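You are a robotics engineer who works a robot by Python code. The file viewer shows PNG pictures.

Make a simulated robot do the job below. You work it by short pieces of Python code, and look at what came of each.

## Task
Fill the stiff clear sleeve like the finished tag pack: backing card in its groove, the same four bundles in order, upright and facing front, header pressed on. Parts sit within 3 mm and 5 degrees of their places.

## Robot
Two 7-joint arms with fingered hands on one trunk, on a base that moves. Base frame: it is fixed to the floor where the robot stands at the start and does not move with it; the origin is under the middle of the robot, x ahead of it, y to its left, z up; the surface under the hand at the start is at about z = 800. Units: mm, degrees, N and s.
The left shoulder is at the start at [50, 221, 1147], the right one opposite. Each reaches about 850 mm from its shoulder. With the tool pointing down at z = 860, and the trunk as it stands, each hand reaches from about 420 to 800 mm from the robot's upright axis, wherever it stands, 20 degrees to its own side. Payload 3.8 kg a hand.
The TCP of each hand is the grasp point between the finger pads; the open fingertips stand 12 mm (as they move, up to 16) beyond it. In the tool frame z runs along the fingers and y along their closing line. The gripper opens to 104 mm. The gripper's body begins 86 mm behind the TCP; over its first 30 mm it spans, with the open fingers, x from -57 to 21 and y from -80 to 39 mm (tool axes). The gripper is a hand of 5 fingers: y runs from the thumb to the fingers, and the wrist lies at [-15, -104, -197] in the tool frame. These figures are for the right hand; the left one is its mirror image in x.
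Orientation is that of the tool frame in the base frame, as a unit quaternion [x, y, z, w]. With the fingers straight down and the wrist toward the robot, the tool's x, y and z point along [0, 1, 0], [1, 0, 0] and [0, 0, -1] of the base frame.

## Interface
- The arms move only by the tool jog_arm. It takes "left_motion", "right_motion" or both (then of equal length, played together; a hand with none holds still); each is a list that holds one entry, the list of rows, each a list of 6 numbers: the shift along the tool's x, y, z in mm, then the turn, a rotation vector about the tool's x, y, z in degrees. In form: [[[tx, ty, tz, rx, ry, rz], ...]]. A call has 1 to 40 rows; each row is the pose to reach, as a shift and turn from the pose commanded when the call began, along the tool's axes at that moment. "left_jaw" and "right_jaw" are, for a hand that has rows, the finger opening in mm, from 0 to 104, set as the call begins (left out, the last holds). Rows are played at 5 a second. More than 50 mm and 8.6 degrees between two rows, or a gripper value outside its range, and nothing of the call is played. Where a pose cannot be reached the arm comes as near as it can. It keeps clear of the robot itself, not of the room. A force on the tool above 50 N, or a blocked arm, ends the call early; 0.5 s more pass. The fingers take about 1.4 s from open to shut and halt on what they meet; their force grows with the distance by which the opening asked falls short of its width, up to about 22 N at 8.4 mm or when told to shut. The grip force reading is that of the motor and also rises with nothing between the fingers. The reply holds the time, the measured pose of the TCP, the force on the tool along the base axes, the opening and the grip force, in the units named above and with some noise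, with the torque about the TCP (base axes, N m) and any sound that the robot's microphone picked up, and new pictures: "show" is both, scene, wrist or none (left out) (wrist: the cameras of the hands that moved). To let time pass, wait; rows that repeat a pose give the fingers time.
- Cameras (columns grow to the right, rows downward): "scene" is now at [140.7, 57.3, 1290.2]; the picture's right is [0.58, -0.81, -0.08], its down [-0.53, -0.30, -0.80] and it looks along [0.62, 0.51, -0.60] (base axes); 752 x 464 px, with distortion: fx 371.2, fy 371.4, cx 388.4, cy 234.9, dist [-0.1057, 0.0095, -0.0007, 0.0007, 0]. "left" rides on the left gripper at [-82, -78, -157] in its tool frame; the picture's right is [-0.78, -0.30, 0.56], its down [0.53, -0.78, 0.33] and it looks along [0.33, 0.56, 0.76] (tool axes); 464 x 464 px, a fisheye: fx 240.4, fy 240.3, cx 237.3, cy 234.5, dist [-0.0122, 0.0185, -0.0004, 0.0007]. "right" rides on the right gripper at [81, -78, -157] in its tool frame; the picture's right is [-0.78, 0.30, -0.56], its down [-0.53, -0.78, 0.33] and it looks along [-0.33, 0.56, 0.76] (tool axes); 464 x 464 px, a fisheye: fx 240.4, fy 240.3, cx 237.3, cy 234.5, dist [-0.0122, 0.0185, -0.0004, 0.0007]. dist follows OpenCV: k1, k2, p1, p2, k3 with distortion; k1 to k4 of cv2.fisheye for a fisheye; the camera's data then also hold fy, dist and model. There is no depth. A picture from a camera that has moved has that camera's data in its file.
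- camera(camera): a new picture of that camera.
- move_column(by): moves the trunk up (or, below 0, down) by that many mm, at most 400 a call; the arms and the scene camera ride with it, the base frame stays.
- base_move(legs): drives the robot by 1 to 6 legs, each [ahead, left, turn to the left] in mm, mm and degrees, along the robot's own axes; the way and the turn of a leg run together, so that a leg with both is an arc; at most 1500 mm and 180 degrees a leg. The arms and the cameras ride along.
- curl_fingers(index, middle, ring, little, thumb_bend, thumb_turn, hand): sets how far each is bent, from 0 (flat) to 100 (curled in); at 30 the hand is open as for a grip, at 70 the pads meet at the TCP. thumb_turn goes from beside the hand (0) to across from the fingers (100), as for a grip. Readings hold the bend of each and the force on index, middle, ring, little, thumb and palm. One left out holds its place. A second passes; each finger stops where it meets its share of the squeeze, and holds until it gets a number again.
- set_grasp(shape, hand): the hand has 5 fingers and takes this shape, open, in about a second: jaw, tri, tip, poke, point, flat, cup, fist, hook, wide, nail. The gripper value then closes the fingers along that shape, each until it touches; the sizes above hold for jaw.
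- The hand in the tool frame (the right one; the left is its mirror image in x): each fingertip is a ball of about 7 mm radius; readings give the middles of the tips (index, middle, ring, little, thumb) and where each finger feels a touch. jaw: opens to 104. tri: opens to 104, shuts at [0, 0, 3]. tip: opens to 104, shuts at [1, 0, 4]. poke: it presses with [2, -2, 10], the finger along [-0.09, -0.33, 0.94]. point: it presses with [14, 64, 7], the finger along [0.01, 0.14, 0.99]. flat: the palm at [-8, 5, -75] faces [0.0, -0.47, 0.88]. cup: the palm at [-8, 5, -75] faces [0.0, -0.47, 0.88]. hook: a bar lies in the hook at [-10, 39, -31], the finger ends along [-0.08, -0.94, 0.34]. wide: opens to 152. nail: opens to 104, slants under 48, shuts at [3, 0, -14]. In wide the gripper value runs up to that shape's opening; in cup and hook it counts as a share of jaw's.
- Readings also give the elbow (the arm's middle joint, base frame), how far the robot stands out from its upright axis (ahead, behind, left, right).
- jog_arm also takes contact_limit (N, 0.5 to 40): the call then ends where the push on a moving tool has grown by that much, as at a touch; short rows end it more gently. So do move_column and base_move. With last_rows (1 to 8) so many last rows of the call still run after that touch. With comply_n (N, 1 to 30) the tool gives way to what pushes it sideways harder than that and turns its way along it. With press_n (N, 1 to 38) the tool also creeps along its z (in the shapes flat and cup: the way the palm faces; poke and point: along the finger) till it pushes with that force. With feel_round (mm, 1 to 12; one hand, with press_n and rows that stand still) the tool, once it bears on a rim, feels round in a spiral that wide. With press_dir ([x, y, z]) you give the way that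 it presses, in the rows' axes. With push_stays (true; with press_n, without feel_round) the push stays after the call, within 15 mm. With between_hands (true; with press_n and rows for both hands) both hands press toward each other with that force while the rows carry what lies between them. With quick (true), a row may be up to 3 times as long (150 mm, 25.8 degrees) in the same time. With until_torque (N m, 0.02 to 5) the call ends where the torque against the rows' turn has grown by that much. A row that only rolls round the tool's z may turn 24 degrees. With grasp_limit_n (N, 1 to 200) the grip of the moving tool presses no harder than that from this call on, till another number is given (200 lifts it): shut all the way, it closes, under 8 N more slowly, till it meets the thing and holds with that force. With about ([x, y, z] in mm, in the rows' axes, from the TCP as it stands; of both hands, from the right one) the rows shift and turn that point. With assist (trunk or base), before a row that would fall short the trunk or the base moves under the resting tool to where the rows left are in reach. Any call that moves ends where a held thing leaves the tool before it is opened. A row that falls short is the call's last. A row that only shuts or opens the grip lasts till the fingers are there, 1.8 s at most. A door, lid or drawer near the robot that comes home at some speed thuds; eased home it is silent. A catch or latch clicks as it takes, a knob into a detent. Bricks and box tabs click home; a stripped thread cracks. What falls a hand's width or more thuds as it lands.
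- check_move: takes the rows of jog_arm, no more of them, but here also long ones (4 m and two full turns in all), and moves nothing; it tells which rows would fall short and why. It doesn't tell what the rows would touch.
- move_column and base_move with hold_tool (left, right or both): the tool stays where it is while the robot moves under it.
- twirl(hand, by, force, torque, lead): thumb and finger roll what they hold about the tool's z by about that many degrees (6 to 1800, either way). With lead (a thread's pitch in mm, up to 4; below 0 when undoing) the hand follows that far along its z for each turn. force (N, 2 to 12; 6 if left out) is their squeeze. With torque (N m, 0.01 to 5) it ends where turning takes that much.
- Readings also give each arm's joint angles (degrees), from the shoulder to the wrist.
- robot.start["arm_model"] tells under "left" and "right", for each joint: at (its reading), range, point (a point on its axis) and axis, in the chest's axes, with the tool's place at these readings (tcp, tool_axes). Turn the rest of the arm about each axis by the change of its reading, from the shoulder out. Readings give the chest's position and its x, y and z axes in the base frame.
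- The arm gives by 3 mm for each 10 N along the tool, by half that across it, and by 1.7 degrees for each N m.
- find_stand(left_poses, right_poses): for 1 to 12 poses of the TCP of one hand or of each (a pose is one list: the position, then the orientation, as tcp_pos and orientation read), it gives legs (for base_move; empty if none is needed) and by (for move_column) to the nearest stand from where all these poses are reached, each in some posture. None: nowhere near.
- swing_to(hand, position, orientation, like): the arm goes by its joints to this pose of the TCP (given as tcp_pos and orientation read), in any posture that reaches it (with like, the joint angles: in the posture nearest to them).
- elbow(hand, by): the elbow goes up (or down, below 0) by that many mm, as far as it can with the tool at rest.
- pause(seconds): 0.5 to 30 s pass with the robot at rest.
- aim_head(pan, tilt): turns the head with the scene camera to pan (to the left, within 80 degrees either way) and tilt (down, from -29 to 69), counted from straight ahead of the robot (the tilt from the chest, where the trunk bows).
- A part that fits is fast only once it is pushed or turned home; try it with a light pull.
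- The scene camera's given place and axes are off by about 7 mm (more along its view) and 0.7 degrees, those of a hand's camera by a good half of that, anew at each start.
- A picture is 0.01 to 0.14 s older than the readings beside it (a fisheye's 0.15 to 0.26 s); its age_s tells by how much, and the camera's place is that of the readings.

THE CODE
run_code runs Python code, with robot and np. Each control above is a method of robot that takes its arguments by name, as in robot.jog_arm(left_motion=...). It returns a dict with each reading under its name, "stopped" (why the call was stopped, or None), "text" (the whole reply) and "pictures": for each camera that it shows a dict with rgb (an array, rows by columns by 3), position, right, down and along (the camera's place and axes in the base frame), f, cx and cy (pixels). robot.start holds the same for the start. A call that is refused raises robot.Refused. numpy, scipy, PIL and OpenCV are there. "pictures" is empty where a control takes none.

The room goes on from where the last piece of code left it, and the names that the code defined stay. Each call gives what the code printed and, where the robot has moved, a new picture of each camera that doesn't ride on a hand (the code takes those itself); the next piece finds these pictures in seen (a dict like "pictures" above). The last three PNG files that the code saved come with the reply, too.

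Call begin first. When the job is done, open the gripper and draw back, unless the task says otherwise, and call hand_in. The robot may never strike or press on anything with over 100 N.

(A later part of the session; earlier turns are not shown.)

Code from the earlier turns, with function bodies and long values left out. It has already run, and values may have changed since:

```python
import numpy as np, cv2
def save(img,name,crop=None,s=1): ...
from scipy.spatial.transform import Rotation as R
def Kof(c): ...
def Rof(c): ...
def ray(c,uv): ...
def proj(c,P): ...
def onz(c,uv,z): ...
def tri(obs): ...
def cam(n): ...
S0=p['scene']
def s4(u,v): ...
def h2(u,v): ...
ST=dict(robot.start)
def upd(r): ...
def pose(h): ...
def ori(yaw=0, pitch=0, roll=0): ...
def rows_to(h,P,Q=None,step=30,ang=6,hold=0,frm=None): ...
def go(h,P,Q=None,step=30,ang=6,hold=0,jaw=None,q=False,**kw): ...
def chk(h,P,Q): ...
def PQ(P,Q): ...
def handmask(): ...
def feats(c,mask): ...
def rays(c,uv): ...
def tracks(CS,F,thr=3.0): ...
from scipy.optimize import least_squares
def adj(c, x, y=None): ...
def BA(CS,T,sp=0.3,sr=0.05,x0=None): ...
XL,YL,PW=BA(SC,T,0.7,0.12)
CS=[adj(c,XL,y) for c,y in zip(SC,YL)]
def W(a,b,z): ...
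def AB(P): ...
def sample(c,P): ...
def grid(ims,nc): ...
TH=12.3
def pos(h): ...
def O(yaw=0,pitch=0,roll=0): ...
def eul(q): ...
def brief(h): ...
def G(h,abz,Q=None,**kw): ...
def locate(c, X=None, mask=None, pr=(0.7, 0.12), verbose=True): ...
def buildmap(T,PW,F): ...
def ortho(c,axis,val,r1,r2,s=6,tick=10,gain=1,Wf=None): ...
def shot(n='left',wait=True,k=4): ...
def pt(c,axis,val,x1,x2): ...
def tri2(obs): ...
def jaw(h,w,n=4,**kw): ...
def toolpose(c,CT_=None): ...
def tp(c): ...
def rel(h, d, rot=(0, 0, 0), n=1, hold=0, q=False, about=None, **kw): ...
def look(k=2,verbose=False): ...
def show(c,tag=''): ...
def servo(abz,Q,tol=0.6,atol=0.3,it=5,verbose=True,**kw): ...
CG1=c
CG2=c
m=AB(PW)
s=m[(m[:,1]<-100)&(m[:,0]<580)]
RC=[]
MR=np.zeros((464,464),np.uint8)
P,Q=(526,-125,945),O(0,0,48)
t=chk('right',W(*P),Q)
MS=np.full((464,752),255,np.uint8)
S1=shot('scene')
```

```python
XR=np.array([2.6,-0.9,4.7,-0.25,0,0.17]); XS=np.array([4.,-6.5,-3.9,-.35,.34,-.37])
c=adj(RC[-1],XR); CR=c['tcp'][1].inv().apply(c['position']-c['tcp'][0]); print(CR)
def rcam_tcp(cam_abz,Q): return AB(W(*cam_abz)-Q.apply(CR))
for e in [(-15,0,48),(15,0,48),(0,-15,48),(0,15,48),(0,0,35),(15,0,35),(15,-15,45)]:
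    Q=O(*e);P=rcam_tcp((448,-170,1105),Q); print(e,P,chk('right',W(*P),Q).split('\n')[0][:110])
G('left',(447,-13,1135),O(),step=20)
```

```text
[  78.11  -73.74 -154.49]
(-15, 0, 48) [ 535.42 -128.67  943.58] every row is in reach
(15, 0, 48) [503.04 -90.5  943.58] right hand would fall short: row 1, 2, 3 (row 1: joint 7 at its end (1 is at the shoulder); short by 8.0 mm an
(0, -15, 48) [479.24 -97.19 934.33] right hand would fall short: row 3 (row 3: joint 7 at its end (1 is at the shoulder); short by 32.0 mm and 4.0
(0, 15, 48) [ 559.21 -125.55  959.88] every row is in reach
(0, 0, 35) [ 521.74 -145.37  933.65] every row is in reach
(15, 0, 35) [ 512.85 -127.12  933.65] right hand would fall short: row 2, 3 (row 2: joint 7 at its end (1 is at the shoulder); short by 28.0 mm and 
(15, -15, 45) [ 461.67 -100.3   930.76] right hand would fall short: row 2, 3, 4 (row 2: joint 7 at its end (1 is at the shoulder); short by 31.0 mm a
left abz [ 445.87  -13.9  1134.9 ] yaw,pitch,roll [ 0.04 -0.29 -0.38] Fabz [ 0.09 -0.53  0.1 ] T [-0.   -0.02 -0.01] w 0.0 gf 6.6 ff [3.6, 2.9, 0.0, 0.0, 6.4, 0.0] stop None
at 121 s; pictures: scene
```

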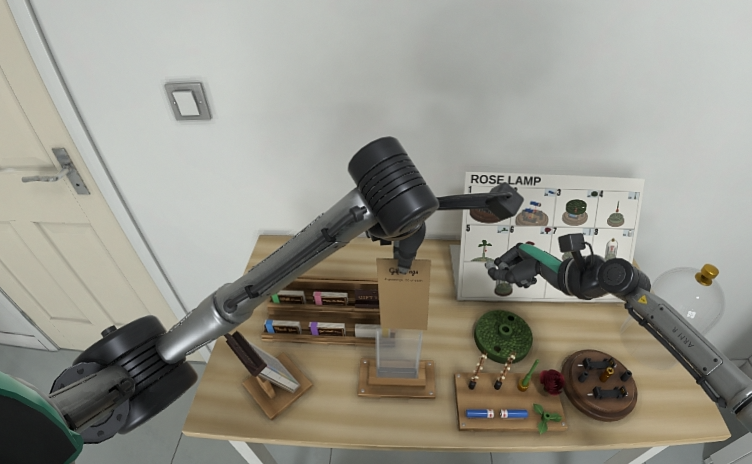

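```python
G('right',(535.4,-128.7,943.6),O(-15,0,48),contact_limit=5); print(AB(ST['right_elbow']))
def lookR(k=4): return locate(shot('right',wait=False,k=k),XR,MR,pr=(1.2,0.15),verbose=False)
def lookS(k=4): return locate(shot('scene',wait=False,k=k),XS,MS,pr=(2.5,0.2),verbose=False)
def look3():
    return look(4),lookR(),lookS()
V=look3(); show(V[0]); print(AB(V[1]['position']),AB(V[2]['position']))
def virt(c,target,half=60,px=700,up=(0,0,1),gain=1,lines=(),vs=1):
    # perspective view from camera c toward target (abz), upright; half = half width in mm at the target
    Tg=W(*target); z=Tg-c['position']; z/=np.linalg.norm(z); x=np.cross(z,W(*up)); x/=np.linalg.norm(x); y=np.cross(z,x)
    g=(np.arange(px)+.5-px/2)/px*2*half; gy=(np.arange(int(px*vs))+.5-int(px*vs)/2)/px*2*half
    P=Tg+g[None,:,None]*x+gy[:,None,None]*y
    im=sample(c,P)
    if gain!=1:
        ok=im.max(2)>20; m=im[ok].mean(0); im=((im-m)*gain+128).clip(0,255).astype(np.uint8)
    im=np.ascontiguousarray(im); D=np.linalg.norm(Tg-c['position'])
    def pj(Pw):
        v=np.atleast_2d(Pw)-c['position']; v=v/(v@z)[:,None]*D
        return np.stack([(v@x)/(2*half)*px+px/2-.5,(v@y)/(2*half)*px+int(px*vs)/2-.5],1)
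    for L,col in lines:
        u=pj(W(*np.array(L,float).T)); cv2.polylines(im,[(u*16).astype(np.int32)],False,col,1,cv2.LINE_AA,4)
    return im
ZR=963.5
def rect(a0,a1,b0,b1,z): return [(a0,b0,z),(a0,b1,z),(a1,b1,z),(a1,b0,z),(a0,b0,z)]
RIM=[(rect(430.2,451.1,-53.3,26.5,ZR),(255,0,0))]
save(grid([virt(c,(445,-13,1000),90,560,lines=RIM,vs=1.6) for c in V],3),'a.png')
```

```text
right abz [ 533.45 -127.67  942.4 ] yaw,pitch,roll [-15.3   -0.36  47.98] Fabz [1.14 0.06 0.  ] T [-0.01  0.   -0.01] w 95.8 gf 0.0 ff [0.0, 0.0, 0.1, 0.0, 0.1, 0.0] stop None
[  94.49 -361.83 1146.2 ]
 cam [ 445.78  -14.36 1134.14] [ 0.07 -0.25 -0.39] | tcp [ 445.37  -13.38 1134.6 ] [ 0.04 -0.37 -0.45]
[ 446.79 -168.7  1103.54] [  91.87   -1.68 1509.07]
at 125 s; pictures: scene, a.png
```

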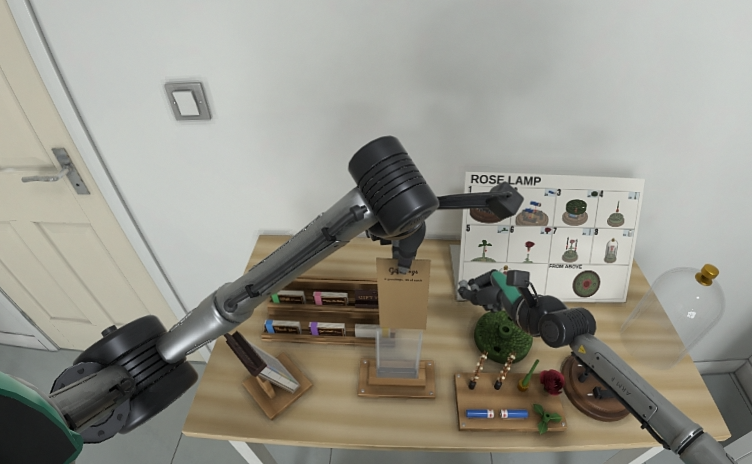

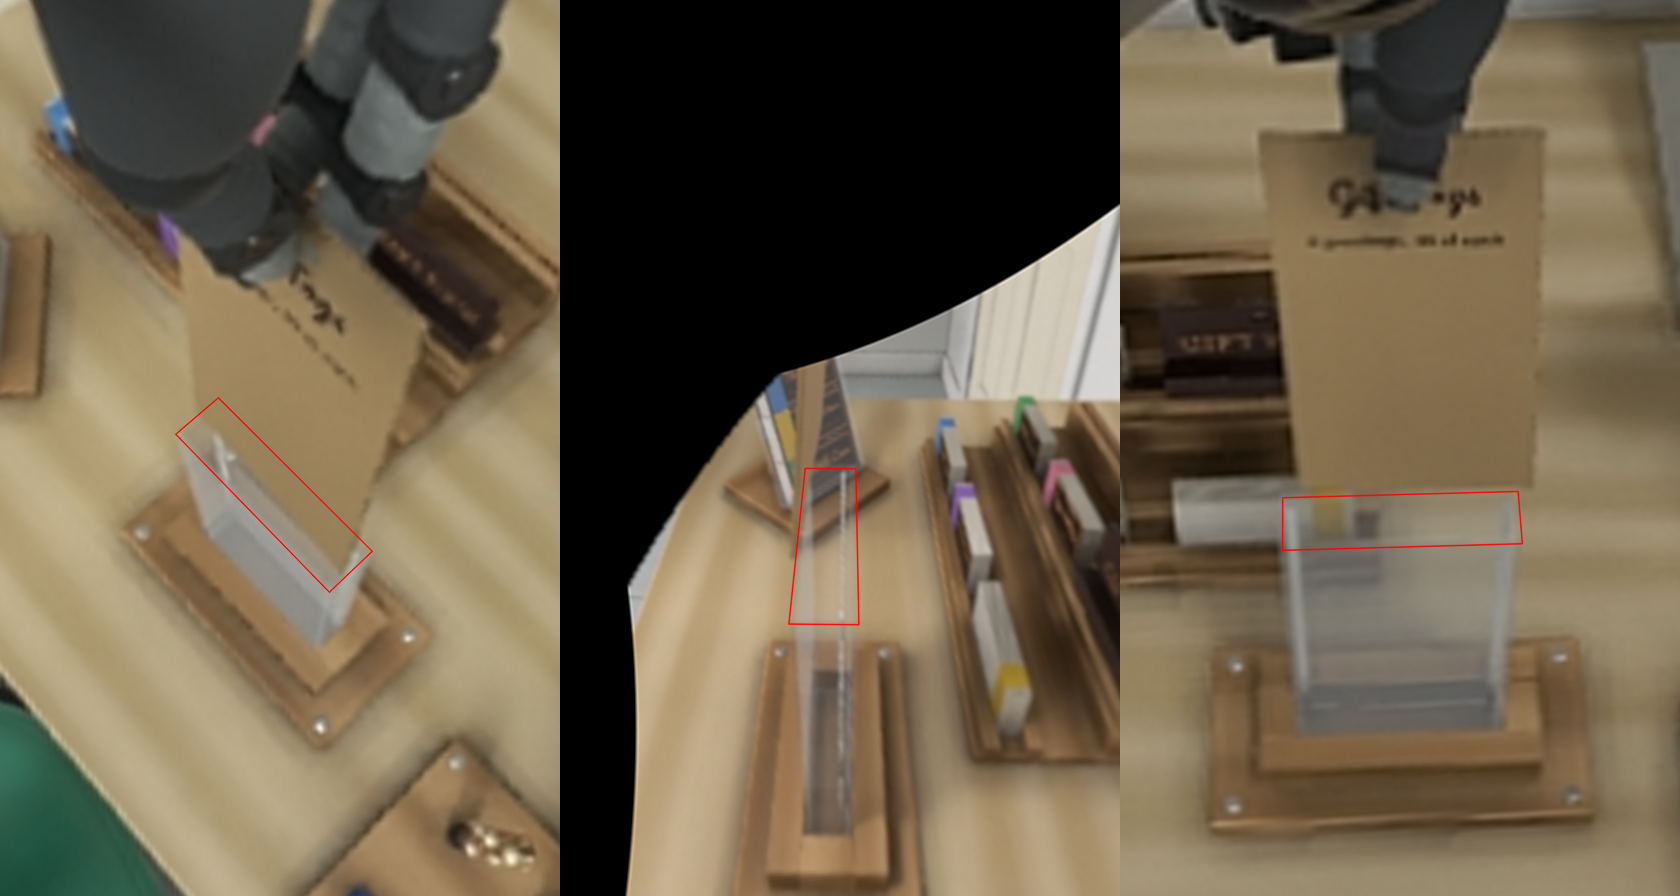

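```python
from scipy.ndimage import map_coordinates, gaussian_filter
def vpix(c,target,half,px,vs,u,v,up=(0,0,1)):
    Tg=W(*target); z=Tg-c['position']; z/=np.linalg.norm(z); x=np.cross(z,W(*up)); x/=np.linalg.norm(x); y=np.cross(z,x)
    P=Tg+(u+.5-px/2)/px*2*half*x+(v+.5-int(px*vs)/2)/px*2*half*y
    return (c,proj(c,P)[0])
vp=lambda i,u,v: vpix(V[i],(445,-13,1000),90,560,1.6,u-560*i,v)
print('BR',tri2([vp(0,344,567),vp(1,793,556),vp(2,1532,486)]))
print('BL',tri2([vp(0,197,416),vp(2,1298,488)]))
print('TR',tri2([vp(0,428,318),vp(2,1545,128)]))
def bodyR(x): return R.from_euler('z',x[3],degrees=True)*R.from_euler('x',x[5],degrees=True)*R.from_euler('y',-x[4],degrees=True)
def body(x,P): # x = a,b,z,yaw,pitch,roll ; returns abz
    return np.array(x[:3])+bodyR(x).apply(np.array(P,float))
def Wp(P): P=np.array(P,float); return W(P[...,0],P[...,1],P[...,2])
def edgefind(c,U,N,rng):
    im=np.asarray(c['rgb'],float); s=np.arange(-rng-1,rng+1.01,0.25)
    pts=U[:,None,:]+s[None,:,None]*N[:,None,:]
    pr=np.stack([map_coordinates(im[...,k],[pts[...,1],pts[...,0]],order=3,mode='nearest') for k in range(3)],-1)
    pr=gaussian_filter(pr,(0.7,1.2,0),mode='nearest')
    g=np.linalg.norm(pr[:,4:]-pr[:,:-4],axis=2); ss=s[2:-2]
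    g=g*np.exp(-.5*(ss/(rng*1.5))**2)
    j=g.argmax(1); ok=(j>0)&(j<len(ss)-1); j=j.clip(1,len(ss)-2); i=np.arange(len(j))
    a,b,d=g[i,j-1],g[i,j],g[i,j+1]; off=ss[j]+0.25*0.5*(a-d)/(a-2*b+d-1e-9)
    return off,np.where(ok,b,0)
def fitedges(x0,edges,prior,rngs=(4,2.5,1.5,1.5),verbose=True,mins=5):
    # edges: list of (cam, fn(x)->(P0,P1) abz)
    x=np.array(x0,float); x0=np.array(x0,float)
    for rng in rngs:
        obs=[]
        for c,fn in edges:
            P0,P1=fn(x); L=np.linalg.norm(np.diff(proj(c,Wp([P0,P1])),axis=0)); t=np.linspace(0,1,max(4,int(L/1.5)))[:,None]
            U=proj(c,Wp(P0+(P1-P0)*t)); D=np.gradient(U,axis=0); D/=np.linalg.norm(D,axis=1)[:,None]; N=np.c_[-D[:,1],D[:,0]]
            off,g=edgefind(c,U,N,rng); ok=g>mins
            obs.append((c,fn,t[ok],(U+N*off[:,None])[ok],N[ok]))
        def parts(x):
            o=[]
            for c,fn,t,U,N in obs:
                P0,P1=fn(x); o.append(((proj(c,Wp(P0+(P1-P0)*t))-U)*N).sum(1) if len(t) else np.zeros(0))
            return o
        s=least_squares(lambda x:np.r_[np.concatenate(parts(x))/0.3,(x-x0)/np.array(prior)],x,loss='cauchy'); x=s.x
    if verbose: print('fit',x,[(len(e),round(float(np.median(e)),2),round(float(np.median(np.abs(e))),2)) if len(e) else 0 for e in parts(x)])
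    return x
def E(c,p0,p1): return (c,lambda x:(body(x,p0(x) if callable(p0) else p0),body(x,p1(x) if callable(p1) else p1)))
CW=74.7/2
# card frame: origin bottom middle of the front face
def cardedges(V,L=None):
    l,r,s=V
    top=lambda b:(lambda x:(0,b,x[6]))
    return [E(l,(0,CW-3,0),(0,-CW+3,0)),E(l,(0,CW,5),(0,CW,95)),E(l,(1.2,-CW,5),(1.2,-CW,120)),
            E(s,(0,CW-3,0),(0,-CW+3,0)),E(s,(0,CW,5),(0,CW,125)),E(s,(0,-CW,5),(0,-CW,125)),E(s,top(CW-2),top(17)),E(s,top(-CW+2),top(-15))]
```

```text
BR (array([433.43, -54.84, 993.1 ]), [[0.6, 0.1], [-0.3, -0.8], [-0.2, -0.0]])
BL (array([436.29,  18.75, 989.17]), [[-1.3, -0.2], [0.8, 0.7]])
TR (array([ 443.42,  -51.09, 1145.23]), [[-0.8, -0.2], [0.3, 0.3]])
at 125 s; pictures: none, as the robot has not moved
```

```python
def cardedges(V):
    l,r,s=V
    top=lambda b:(lambda x:(0,b,x[6]))
    return [E(l,(0,CW-3,0),(0,-CW+3,0)),E(l,(0,CW,5),(0,CW,95)),E(l,(1.2,-CW,5),(1.2,-CW,120)),
            E(s,(0,CW-3,0),(0,-CW+3,0)),E(s,(0,CW,5),(0,CW,125)),E(s,(0,-CW,5),(0,-CW,125)),E(s,top(CW-2),top(17)),E(s,top(-CW+2),top(-15)),
            E(r,(0,-CW,3),(0,-CW,40))]
xc=fitedges([434,-17.6,992,0,-4,-1.4,152],cardedges(V),[2,2,2,1.5,1.5,1.5,3],rngs=(2.5,2,1.5,1.5))
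def cardlines(x,L=None): 
    L=L or x[6]; return [(body(x,[(0,CW,0),(0,-CW,0),(0,-CW,L),(0,CW,L),(0,CW,0)]),(0,255,0))]
save(grid([virt(c,(445,-13,1000),70,560,lines=RIM+cardlines(xc),vs=1.9) for c in V],3),'a.png')
print(ST['left_fingertips'],ST['left_touch'])
```

```text
fit [435.23 -17.96 989.37  -2.    -3.91  -1.99 154.93] [(34, -1.04, 1.04), (25, -0.09, 0.09), (28, 0.22, 0.22), (27, 0.25, 0.27), (33, 0.13, 0.13), (32, -0.4, 0.4), (8, 0.07, 0.07), (9, 0.1, 0.1), (28, -0.13, 0.14)]
[[-8.9, 5.1, 4.1], [9.8, 6.8, 4.2], [24.9, -3.8, -64.0], [37.1, -5.2, -69.6], [0.5, -7.4, 2.9]] [[-8.1, 0.0, 3.7], [9.4, 0.9, 3.8], None, None, [-1.2, -0.8, 3.9]]
at 125 s; pictures: a.png
```

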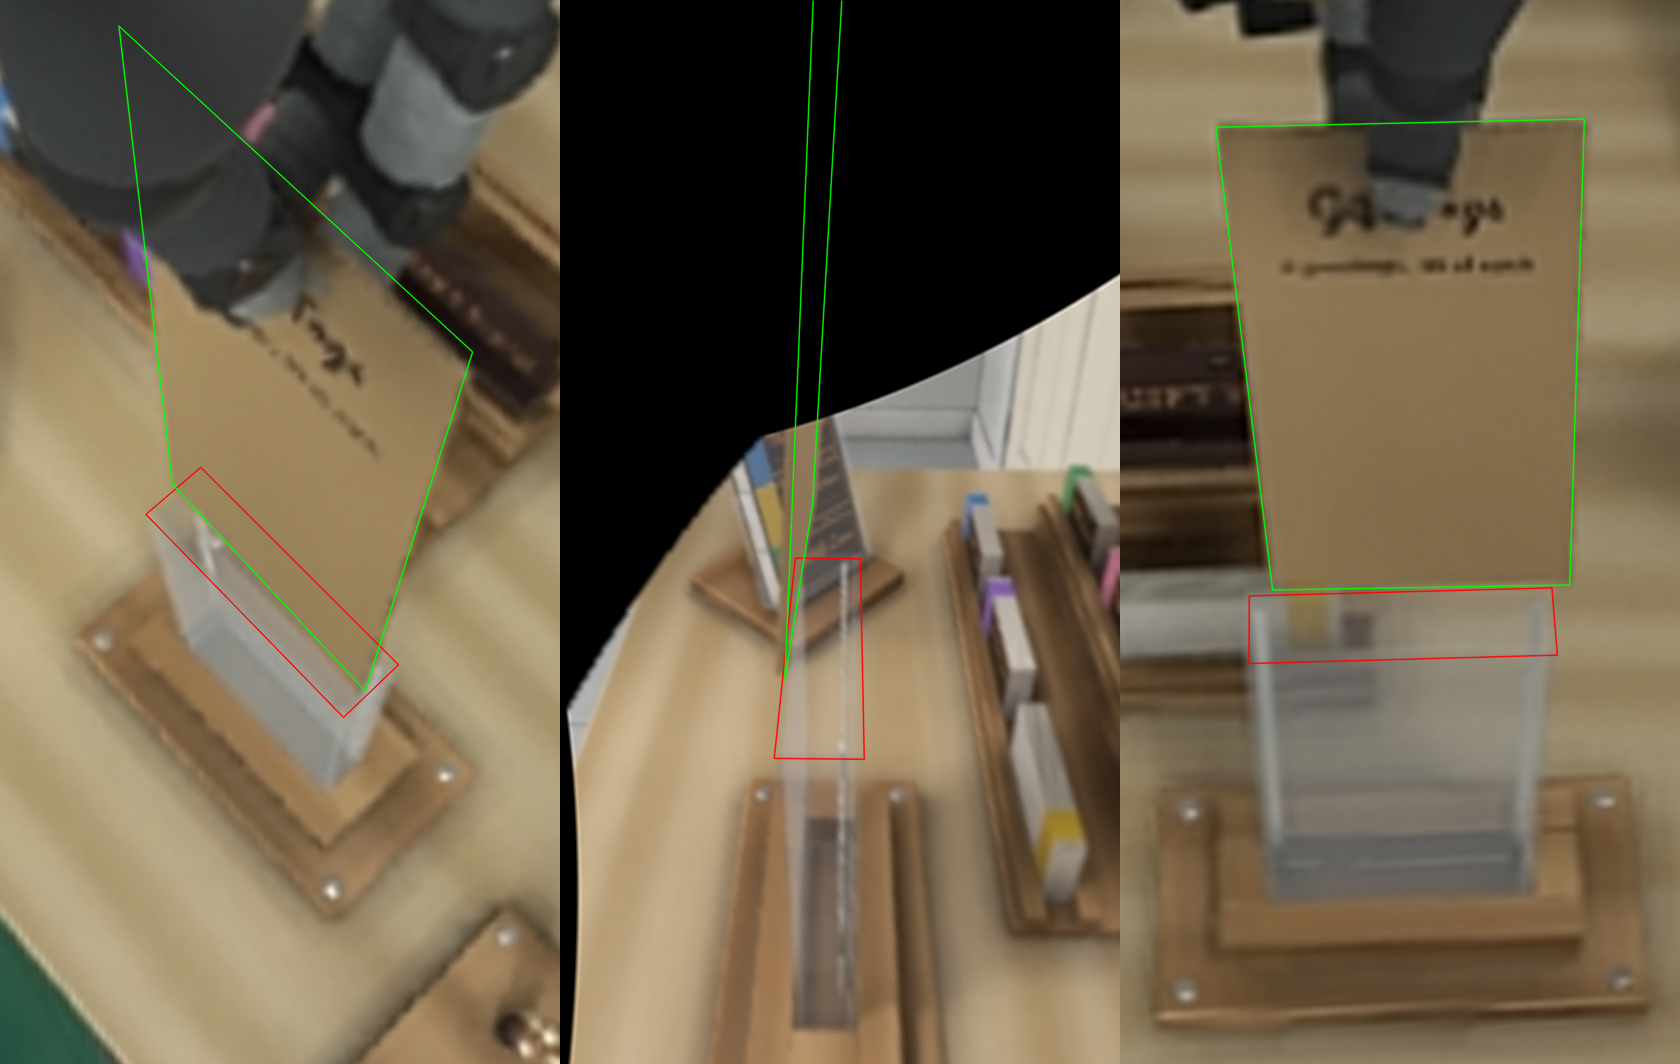

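```python
def crop(c,box,s): 
    im=np.asarray(c['rgb'])[box[1]:box[3],box[0]:box[2]]; return cv2.resize(im,None,fx=s,fy=s,interpolation=cv2.INTER_CUBIC)
def moveobj(x,xt,n=None,q=True,**kw):
    # move held body from pose x to xt (abz, yaw,pitch,roll), by relative motion of the left hand
    dR=bodyR(xt)*bodyR(x).inv(); rv=np.degrees(dR.as_rotvec()); p=pos('left')
    d=np.array(xt[:3])+dR.apply(p-np.array(x[:3]))-p
    n=n or int(max(1,np.ceil(np.linalg.norm(d)/10),np.ceil(np.linalg.norm(rv)/3)))
    return rel('left',d,rv,n=n,q=q,**kw)
ims=[crop(c,(230,235,350,335),5) for c in (CG1,CG2,V[0])]
xt=[447.3,-13.4,985,0,0,0]
moveobj(xc,xt,q=False)
for i in range(3):
    V=look3(); ims.append(crop(V[0],(230,235,350,335),5)); print(ST['left_fingertips'],ST['left_finger forces'])
    if i<2: rel('left',(0,0,-2))
save(grid(ims,3),'a.png')
save(grid([virt(c,(445,-13,1000),70,560,lines=RIM,vs=1.9) for c in V],3),'b.png')
```

```text
left abz [ 447.37  -13.62 1130.4 ] yaw,pitch,roll [2.47 3.79 1.47] Fabz [ 0.16  0.27 -0.4 ] T [ 0.02 -0.01  0.  ] w 0.0 gf 7.2 ff [3.8, 2.8, 0.0, 0.0, 6.5, 0.0] stop None
[[-8.9, 5.1, 4.1], [9.8, 6.8, 4.2], [24.9, -3.8, -64.0], [37.1, -5.2, -69.6], [0.5, -7.4, 2.9]] [3.7, 2.9, 0.0, 0.0, 6.7, 0.1]
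left abz [ 447.12  -14.28 1127.  ] yaw,pitch,roll [2.47 3.79 1.47] Fabz [ 0.93  0.51 -0.2 ] T [-0.02  0.01  0.  ] w 0.0 gf 7.0 ff [3.9, 2.8, 0.0, 0.0, 6.6, 0.0] stop None
[[-8.9, 5.1, 4.1], [9.8, 6.8, 4.2], [24.9, -3.8, -64.0], [37.1, -5.2, -69.6], [0.5, -7.4, 2.9]] [3.9, 2.9, 0.0, 0.1, 6.6, 0.0]
left abz [ 448.28  -15.55 1125.9 ] yaw,pitch,roll [2.38 3.79 1.47] Fabz [0.6  0.38 0.4 ] T [-0.01  0.    0.01] w 0.0 gf 6.6 ff [3.8, 2.8, 0.0, 0.0, 6.6, 0.0] stop None
[[-8.9, 5.1, 4.1], [9.8, 6.8, 4.2], [24.9, -3.8, -64.0], [37.1, -5.2, -69.6], [0.5, -7.4, 2.9]] [3.7, 2.8, 0.0, 0.1, 6.6, 0.0]
at 128 s; pictures: scene, a.png, b.png
```

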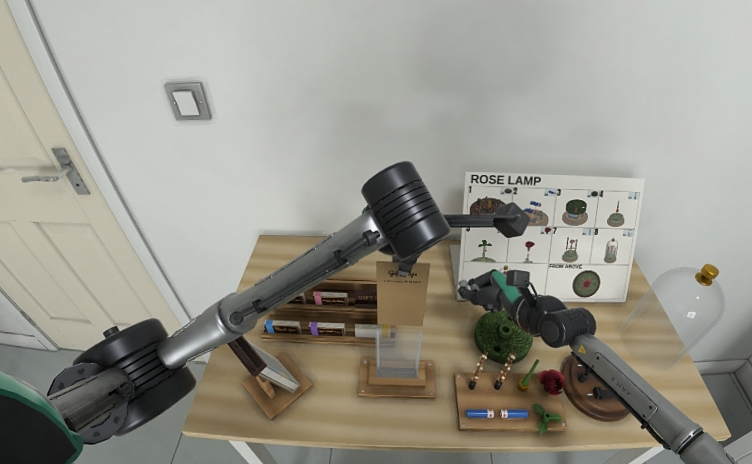

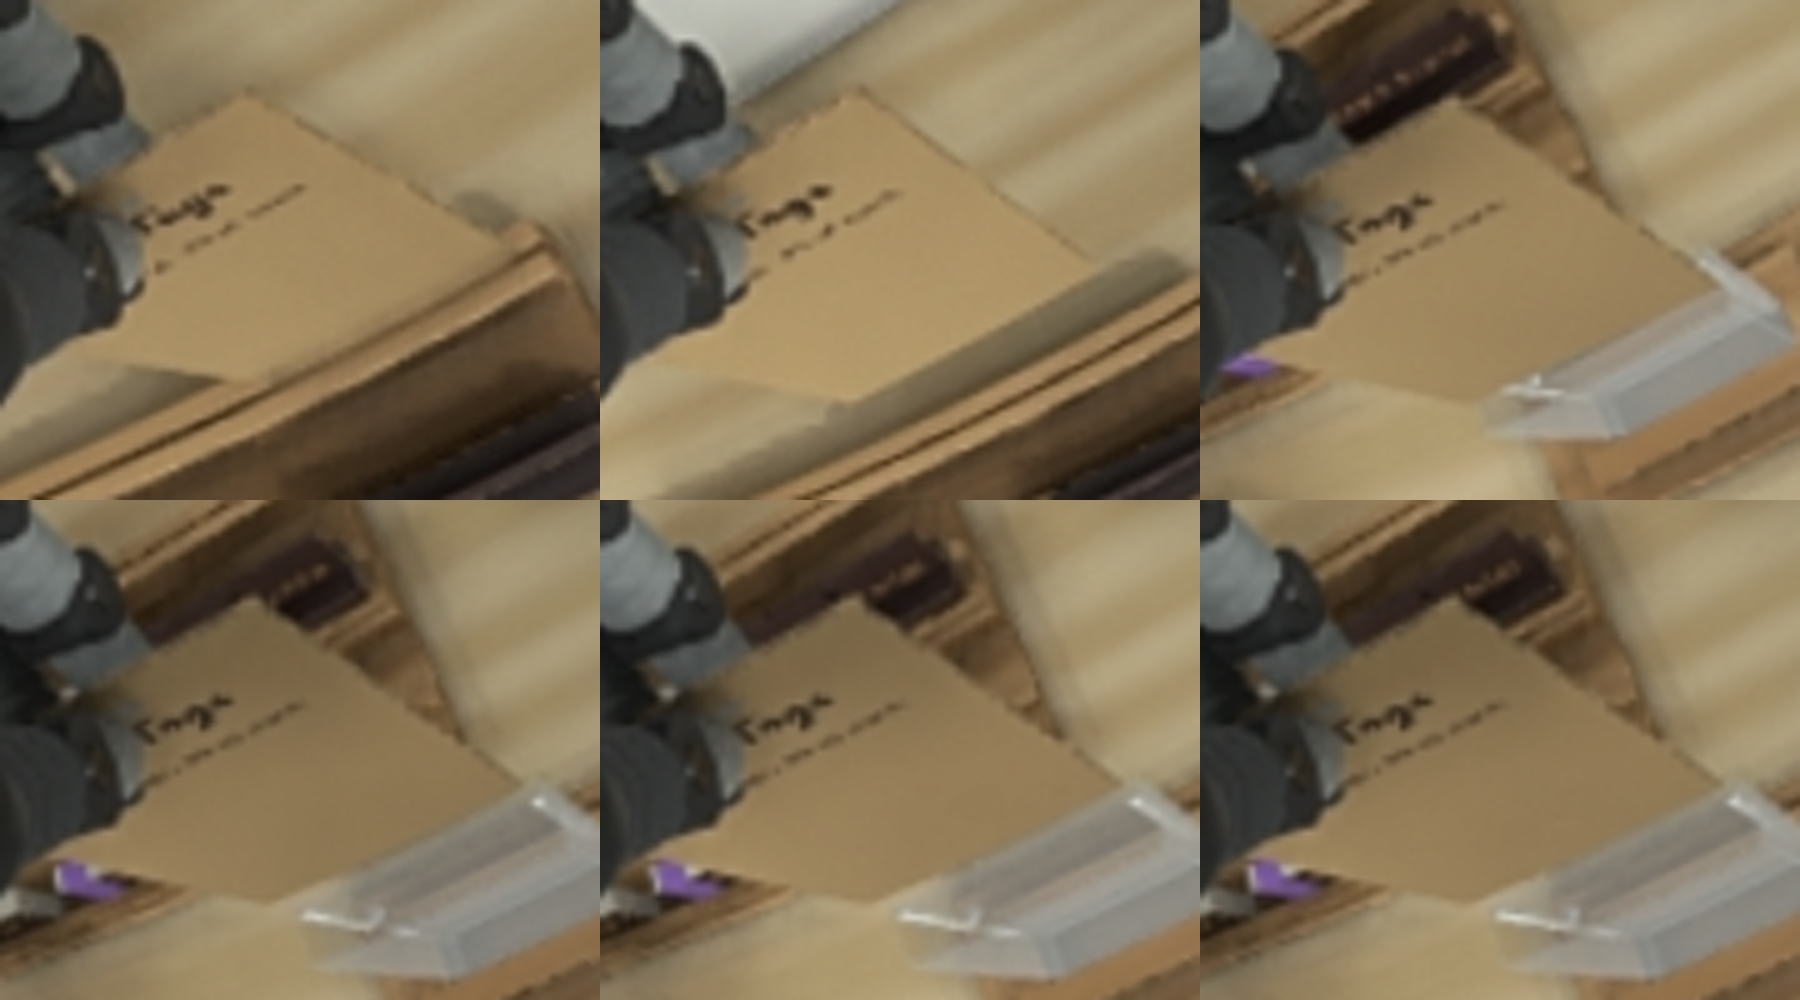

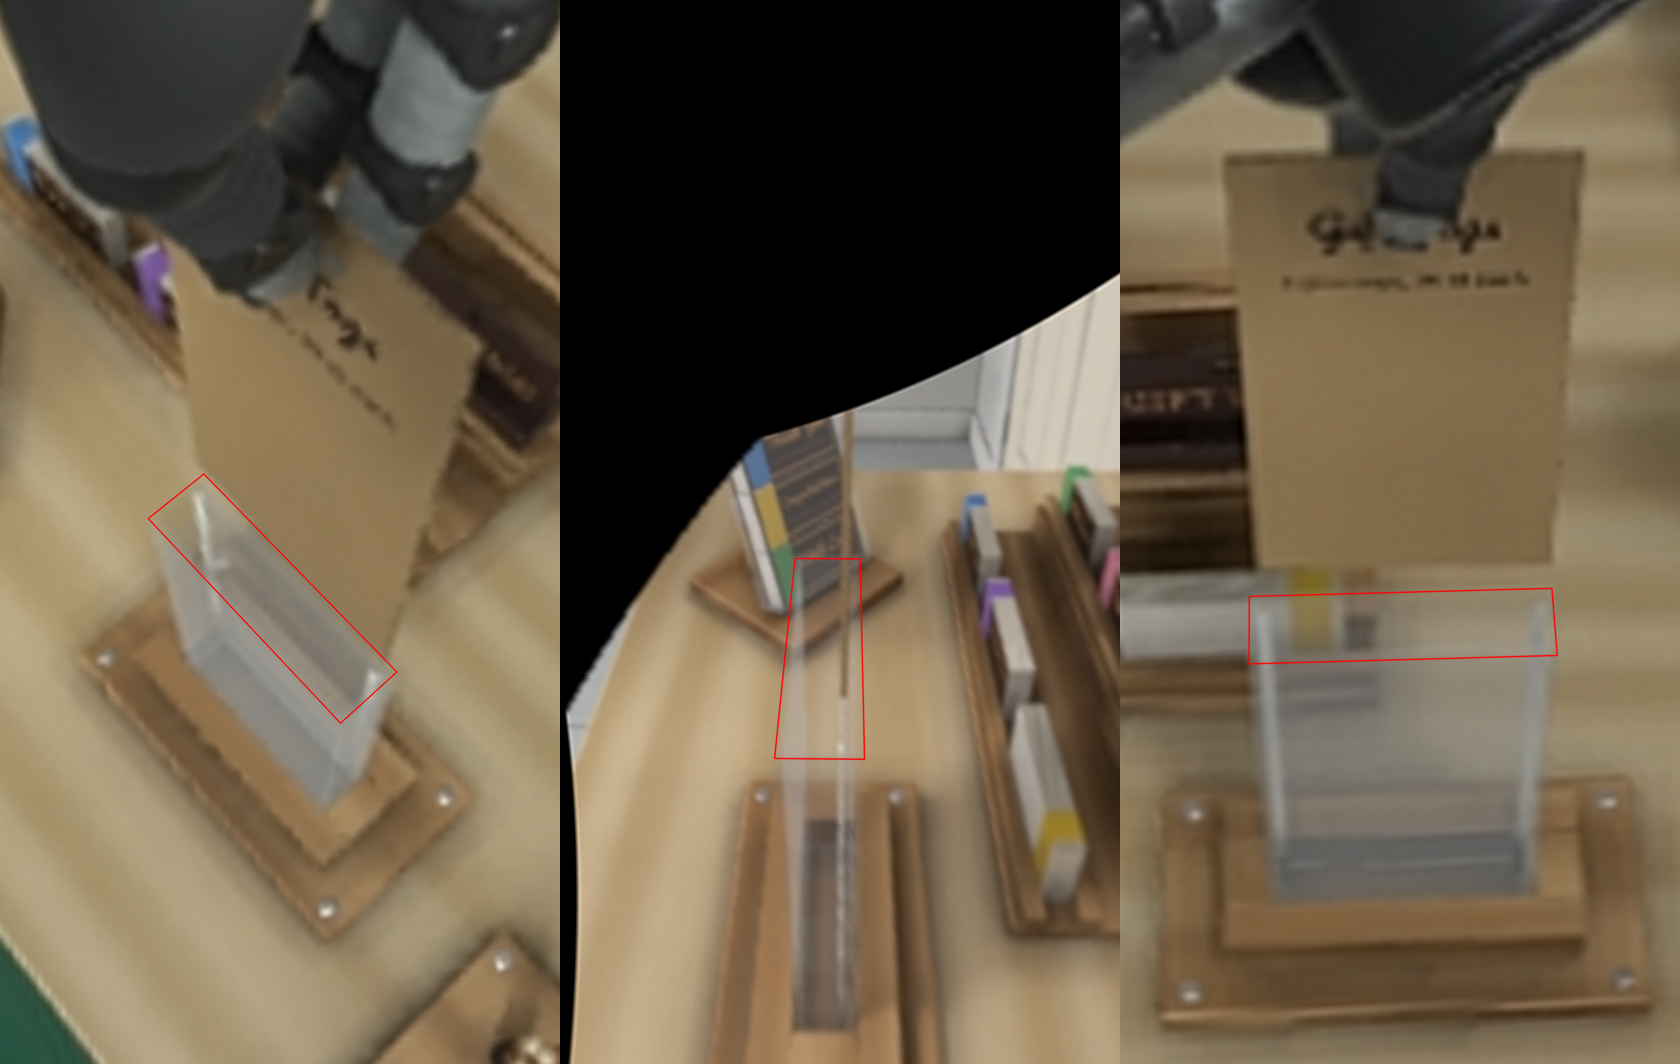

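```python
def cardedges(V,bottom=True):
    l,r,s=V
    top=lambda b:(lambda x:(0,b,x[6]))
    e=[E(l,(0,CW,15),(0,CW,95)),E(l,(1.4,-CW,15),(1.4,-CW,120)),E(l,lambda x:(1.4,-CW+1,x[6]),lambda x:(1.4,-18,x[6])),
            E(s,(0,CW,15),(0,CW,125)),E(s,(0,-CW,15),(0,-CW,125)),E(s,lambda x:(1.4,CW-2,x[6]),lambda x:(1.4,19,x[6])),E(s,lambda x:(1.4,-CW+2,x[6]),lambda x:(1.4,-17,x[6]))]
    if bottom: e+=[E(l,(0,CW-3,0),(0,-CW+3,0)),E(s,(0,CW-3,0),(0,-CW+3,0))]
    return e
def cardfit(V,x0,bottom=True,pri=(1.5,1.5,1.5,1,1,1,1)): return fitedges(x0,cardedges(V,bottom),pri,rngs=(2,1.5,1.2))
def inhand(x,c):
    p_,q_=c['tool']; Rw=R.from_euler('z',TH,degrees=True)
    return q_.inv().apply(W(*x[:3])-p_), q_.inv()*Rw*bodyR(x), list(x[6:])
def predict(H,c):
    p_,q_=c['tool']; Rw=R.from_euler('z',TH,degrees=True)
    e=(Rw.inv()*q_*H[1]).as_euler('ZXY',degrees=True)
    return np.r_[AB(p_+q_.apply(H[0])),e[0],-e[2],e[1],H[2]]
xc=cardfit(V,[446,-14.5,981,0,0,0,153],pri=(2,2,2,1,1,1,2)); HC=inhand(xc,V[0]); print(HC[0])
def cornerpose(a,b,z,yaw,pitch,roll,side=-1,hw=None):
    x=np.array([0,0,0,yaw,pitch,roll],float); x[:3]=np.array([a,b,z])-body(x,(0,side*(hw or CW),0)); return x
moveobj(xc,cornerpose(445,-44,969,0,0,5),q=False)
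V=look3(); print('pred',predict(HC,V[0])); xc=cardfit(V,predict(HC,V[0])); print(body(xc,[(0,-CW,0),(0,CW,0)]))
def view3(V,lines=(),t=(445,-13,970),half=50):
    save(np.hstack([virt(V[0],t,half,560,lines=lines,vs=1.4),virt(V[1],t,half/2,400,lines=lines,vs=1.96,gain=1.5),virt(V[2],t,half,560,lines=lines,vs=1.4)]),'a.png')
view3(V,RIM+cardlines(xc))
save(ortho(V[1],'b',body(xc,(0,-CW,0))[1],(950,1010),(425,460),14,5,gain=2),'b.png')
```

```text
fit [445.57 -14.51 983.58  -1.5   -0.56  -0.29 148.86] [(25, -0.08, 0.23), (28, -0.05, 0.42), (16, 0.01, 0.09), (30, 0.15, 0.19), (28, -0.07, 0.1), (7, -0.01, 0.05), (8, -0.03, 0.04), (34, -0.06, 0.14), (27, 0.03, 0.1)]
[ -3.4  -12.09 141.44]
left abz [ 446.37  -20.56 1114.2 ] yaw,pitch,roll [4.04 4.89 6.67] Fabz [ 0.06 -0.22  0.  ] T [ 0.01 -0.01 -0.02] w 0.0 gf 7.2 ff [3.9, 2.9, 0.0, 0.1, 6.5, 0.0] stop None
pred [445.07  -7.03 972.75   0.08   0.27   4.87 148.86]
fit [445.17  -7.3  973.45   0.43   0.12   4.83 147.06] [(25, -0.07, 0.12), (28, 0.09, 0.23), (16, -0.02, 0.15), (28, 0.11, 0.12), (29, -0.08, 0.08), (7, -0.16, 0.66), (5, 0.39, 0.39), (34, 0.0, 0.06), (27, 0.06, 0.13)]
[[445.45 -44.52 970.31]
 [444.9   29.91 976.6 ]]
at 130 s; pictures: scene, a.png, b.png
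```

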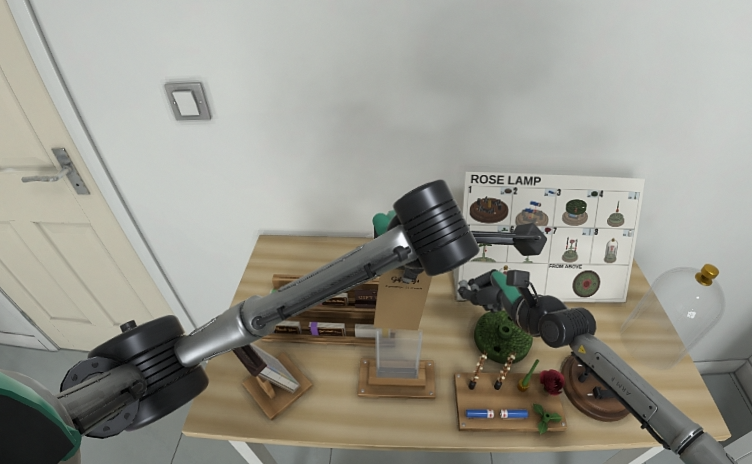

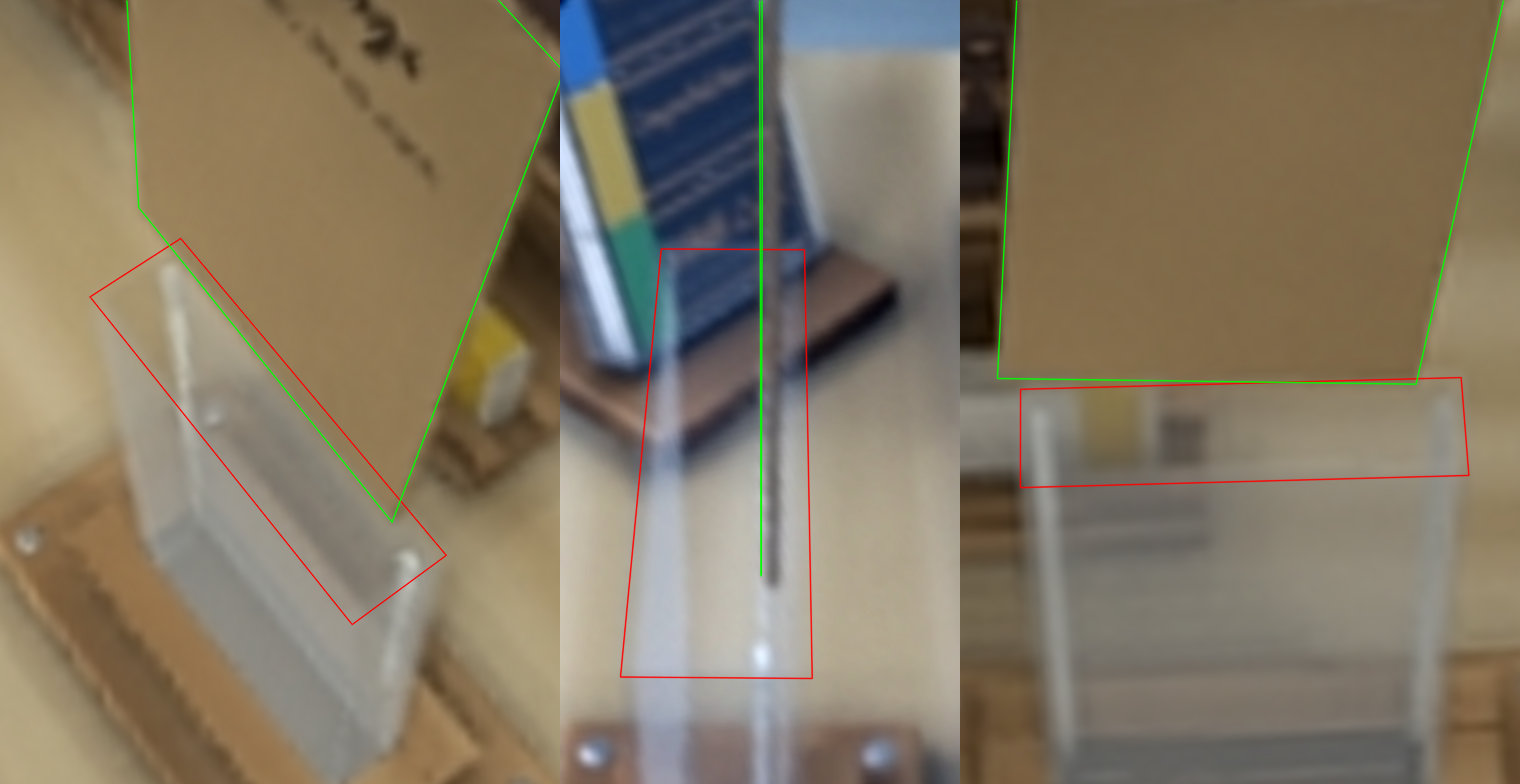

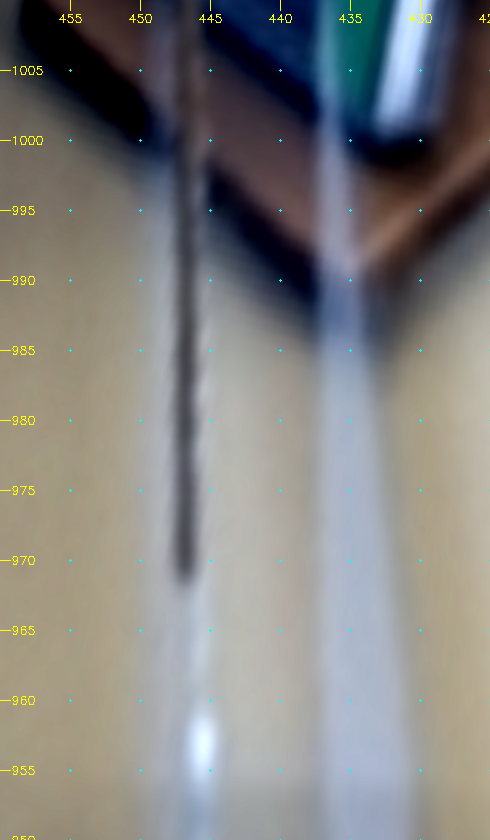

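```python
def status(bottom=True):
    global V,xc
    V=look3(); xp=predict(HC,V[0]); print('pred',xp); xc=cardfit(V,xp,bottom); print('corners',body(xc,[(0,-CW,0),(0,CW,0)]).ravel())
    view3(V,RIM+cardlines(xc))
    save(ortho(V[1],'b',body(xc,(0,-CW,0))[1],(940,1010),(435,458),12,5,gain=2),'b.png')
rel('left',(-1,0,-3),contact_limit=2)
rel('left',(0,0,-5),n=3,contact_limit=2)
status()
```

```text
left abz [ 444.94  -20.05 1111.1 ] yaw,pitch,roll [4.06 4.94 6.99] Fabz [ 0.69  0.36 -0.7 ] T [-0.01  0.02  0.  ] w 0.0 gf 7.2 ff [3.6, 3.0, 0.0, 0.0, 6.6, 0.0] stop None
left abz [ 444.6   -18.33 1106.4 ] yaw,pitch,roll [4.06 4.94 6.99] Fabz [-0.26 -0.25 -0.6 ] T [0.02 0.01 0.04] w 0.0 gf 7.3 ff [3.6, 3.2, 0.0, 0.1, 6.6, 0.0] stop None
pred [443.71  -5.93 964.43   0.07   0.23   5.36 148.86]
fit [444.16  -7.61 963.31   0.6    0.53   4.63 150.27] [(25, -0.05, 0.08), (28, 0.15, 0.45), (16, -0.01, 0.11), (28, 0.02, 0.04), (28, -0.08, 0.08), (5, 0.32, 0.77), (5, -0.26, 0.39), (34, 0.03, 0.12), (26, -0.01, 0.07)]
corners [444.56 -44.84 960.29 443.77  29.61 966.32]
at 132 s; pictures: scene, a.png, b.png
```

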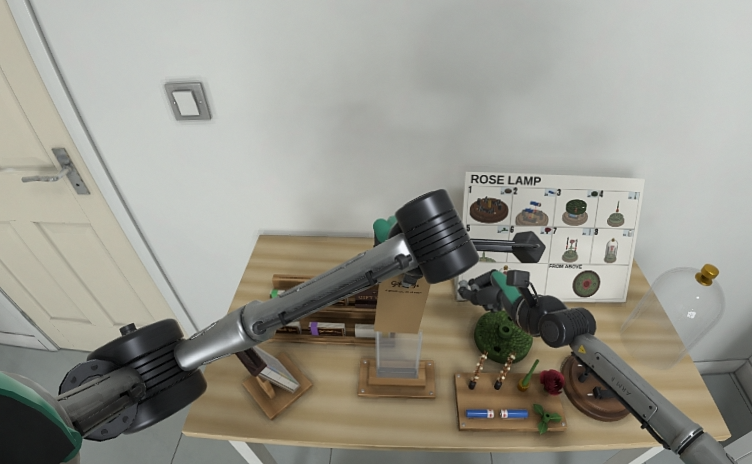

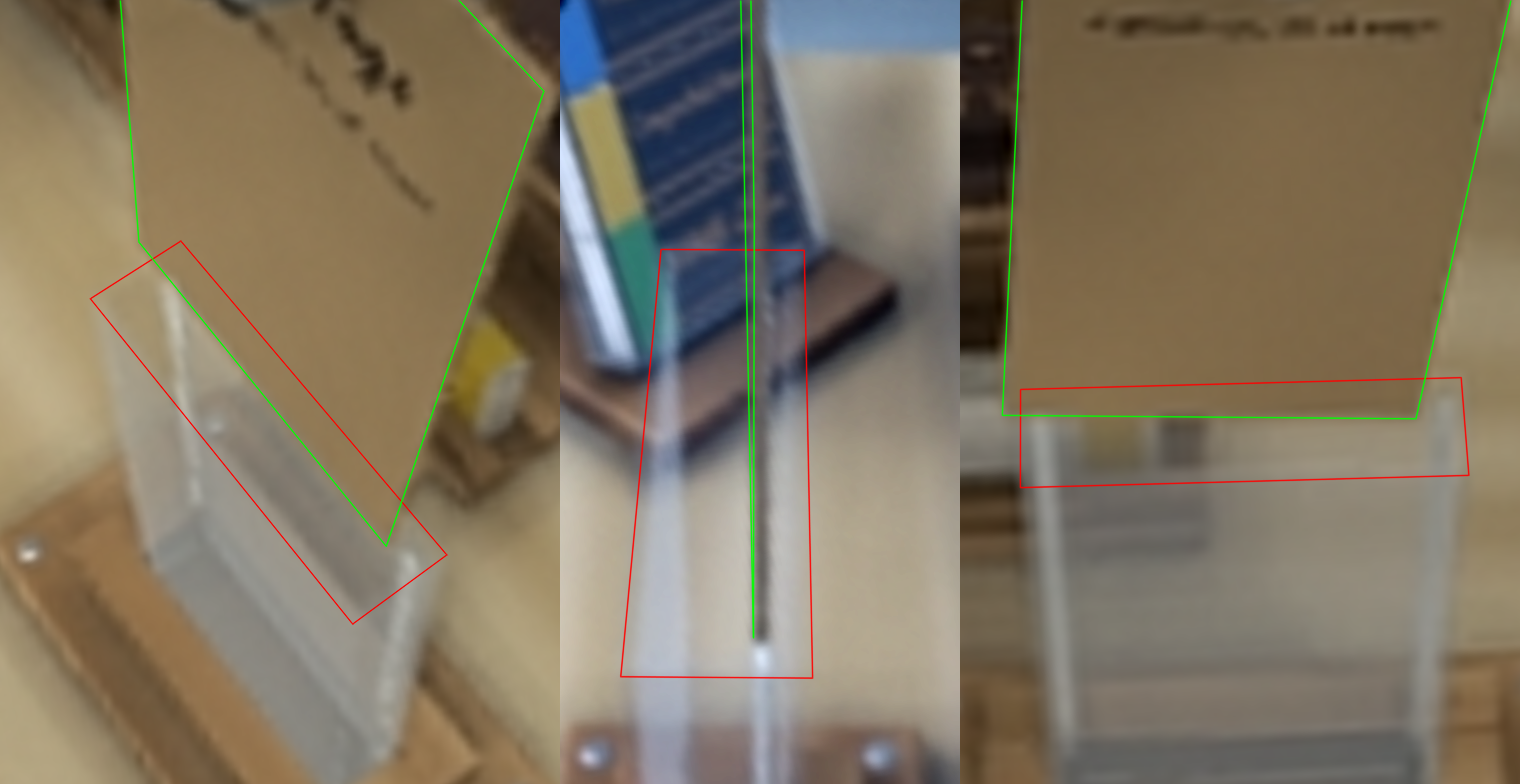

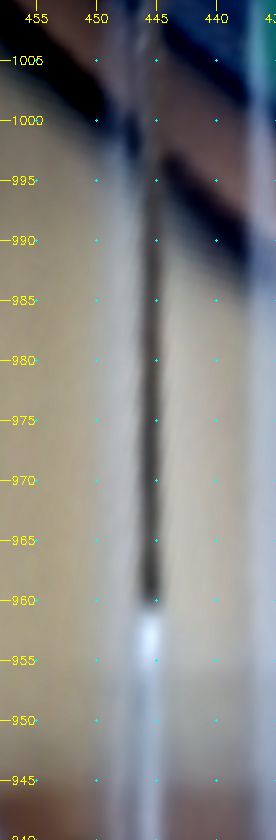

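```python
rel('left',(3.5,0,0),n=3,contact_limit=2.5)
status()
```

```text
left abz [ 447.48  -18.76 1105.  ] yaw,pitch,roll [4.06 4.94 6.99] Fabz [ 0.37  0.74 -0.3 ] T [0.   0.01 0.03] w 0.0 gf 6.9 ff [3.5, 3.4, 0.1, 0.0, 6.9, 0.1] stop None
pred [446.81  -5.75 963.84   0.02   0.25   5.37 148.86]
fit [446.39  -4.9  962.89   0.69   0.09   5.68 149.57] [(25, -0.04, 0.1), (28, 0.21, 0.28), (16, -0.05, 0.12), (28, 0.09, 0.09), (28, -0.15, 0.15), (7, -0.09, 0.96), (6, 0.66, 1.18), (34, 0.04, 0.13), (23, -0.08, 0.13)]
corners [446.84 -42.06 959.19 445.94  32.27 966.59]
at 133 s; pictures: scene, a.png, b.png
```

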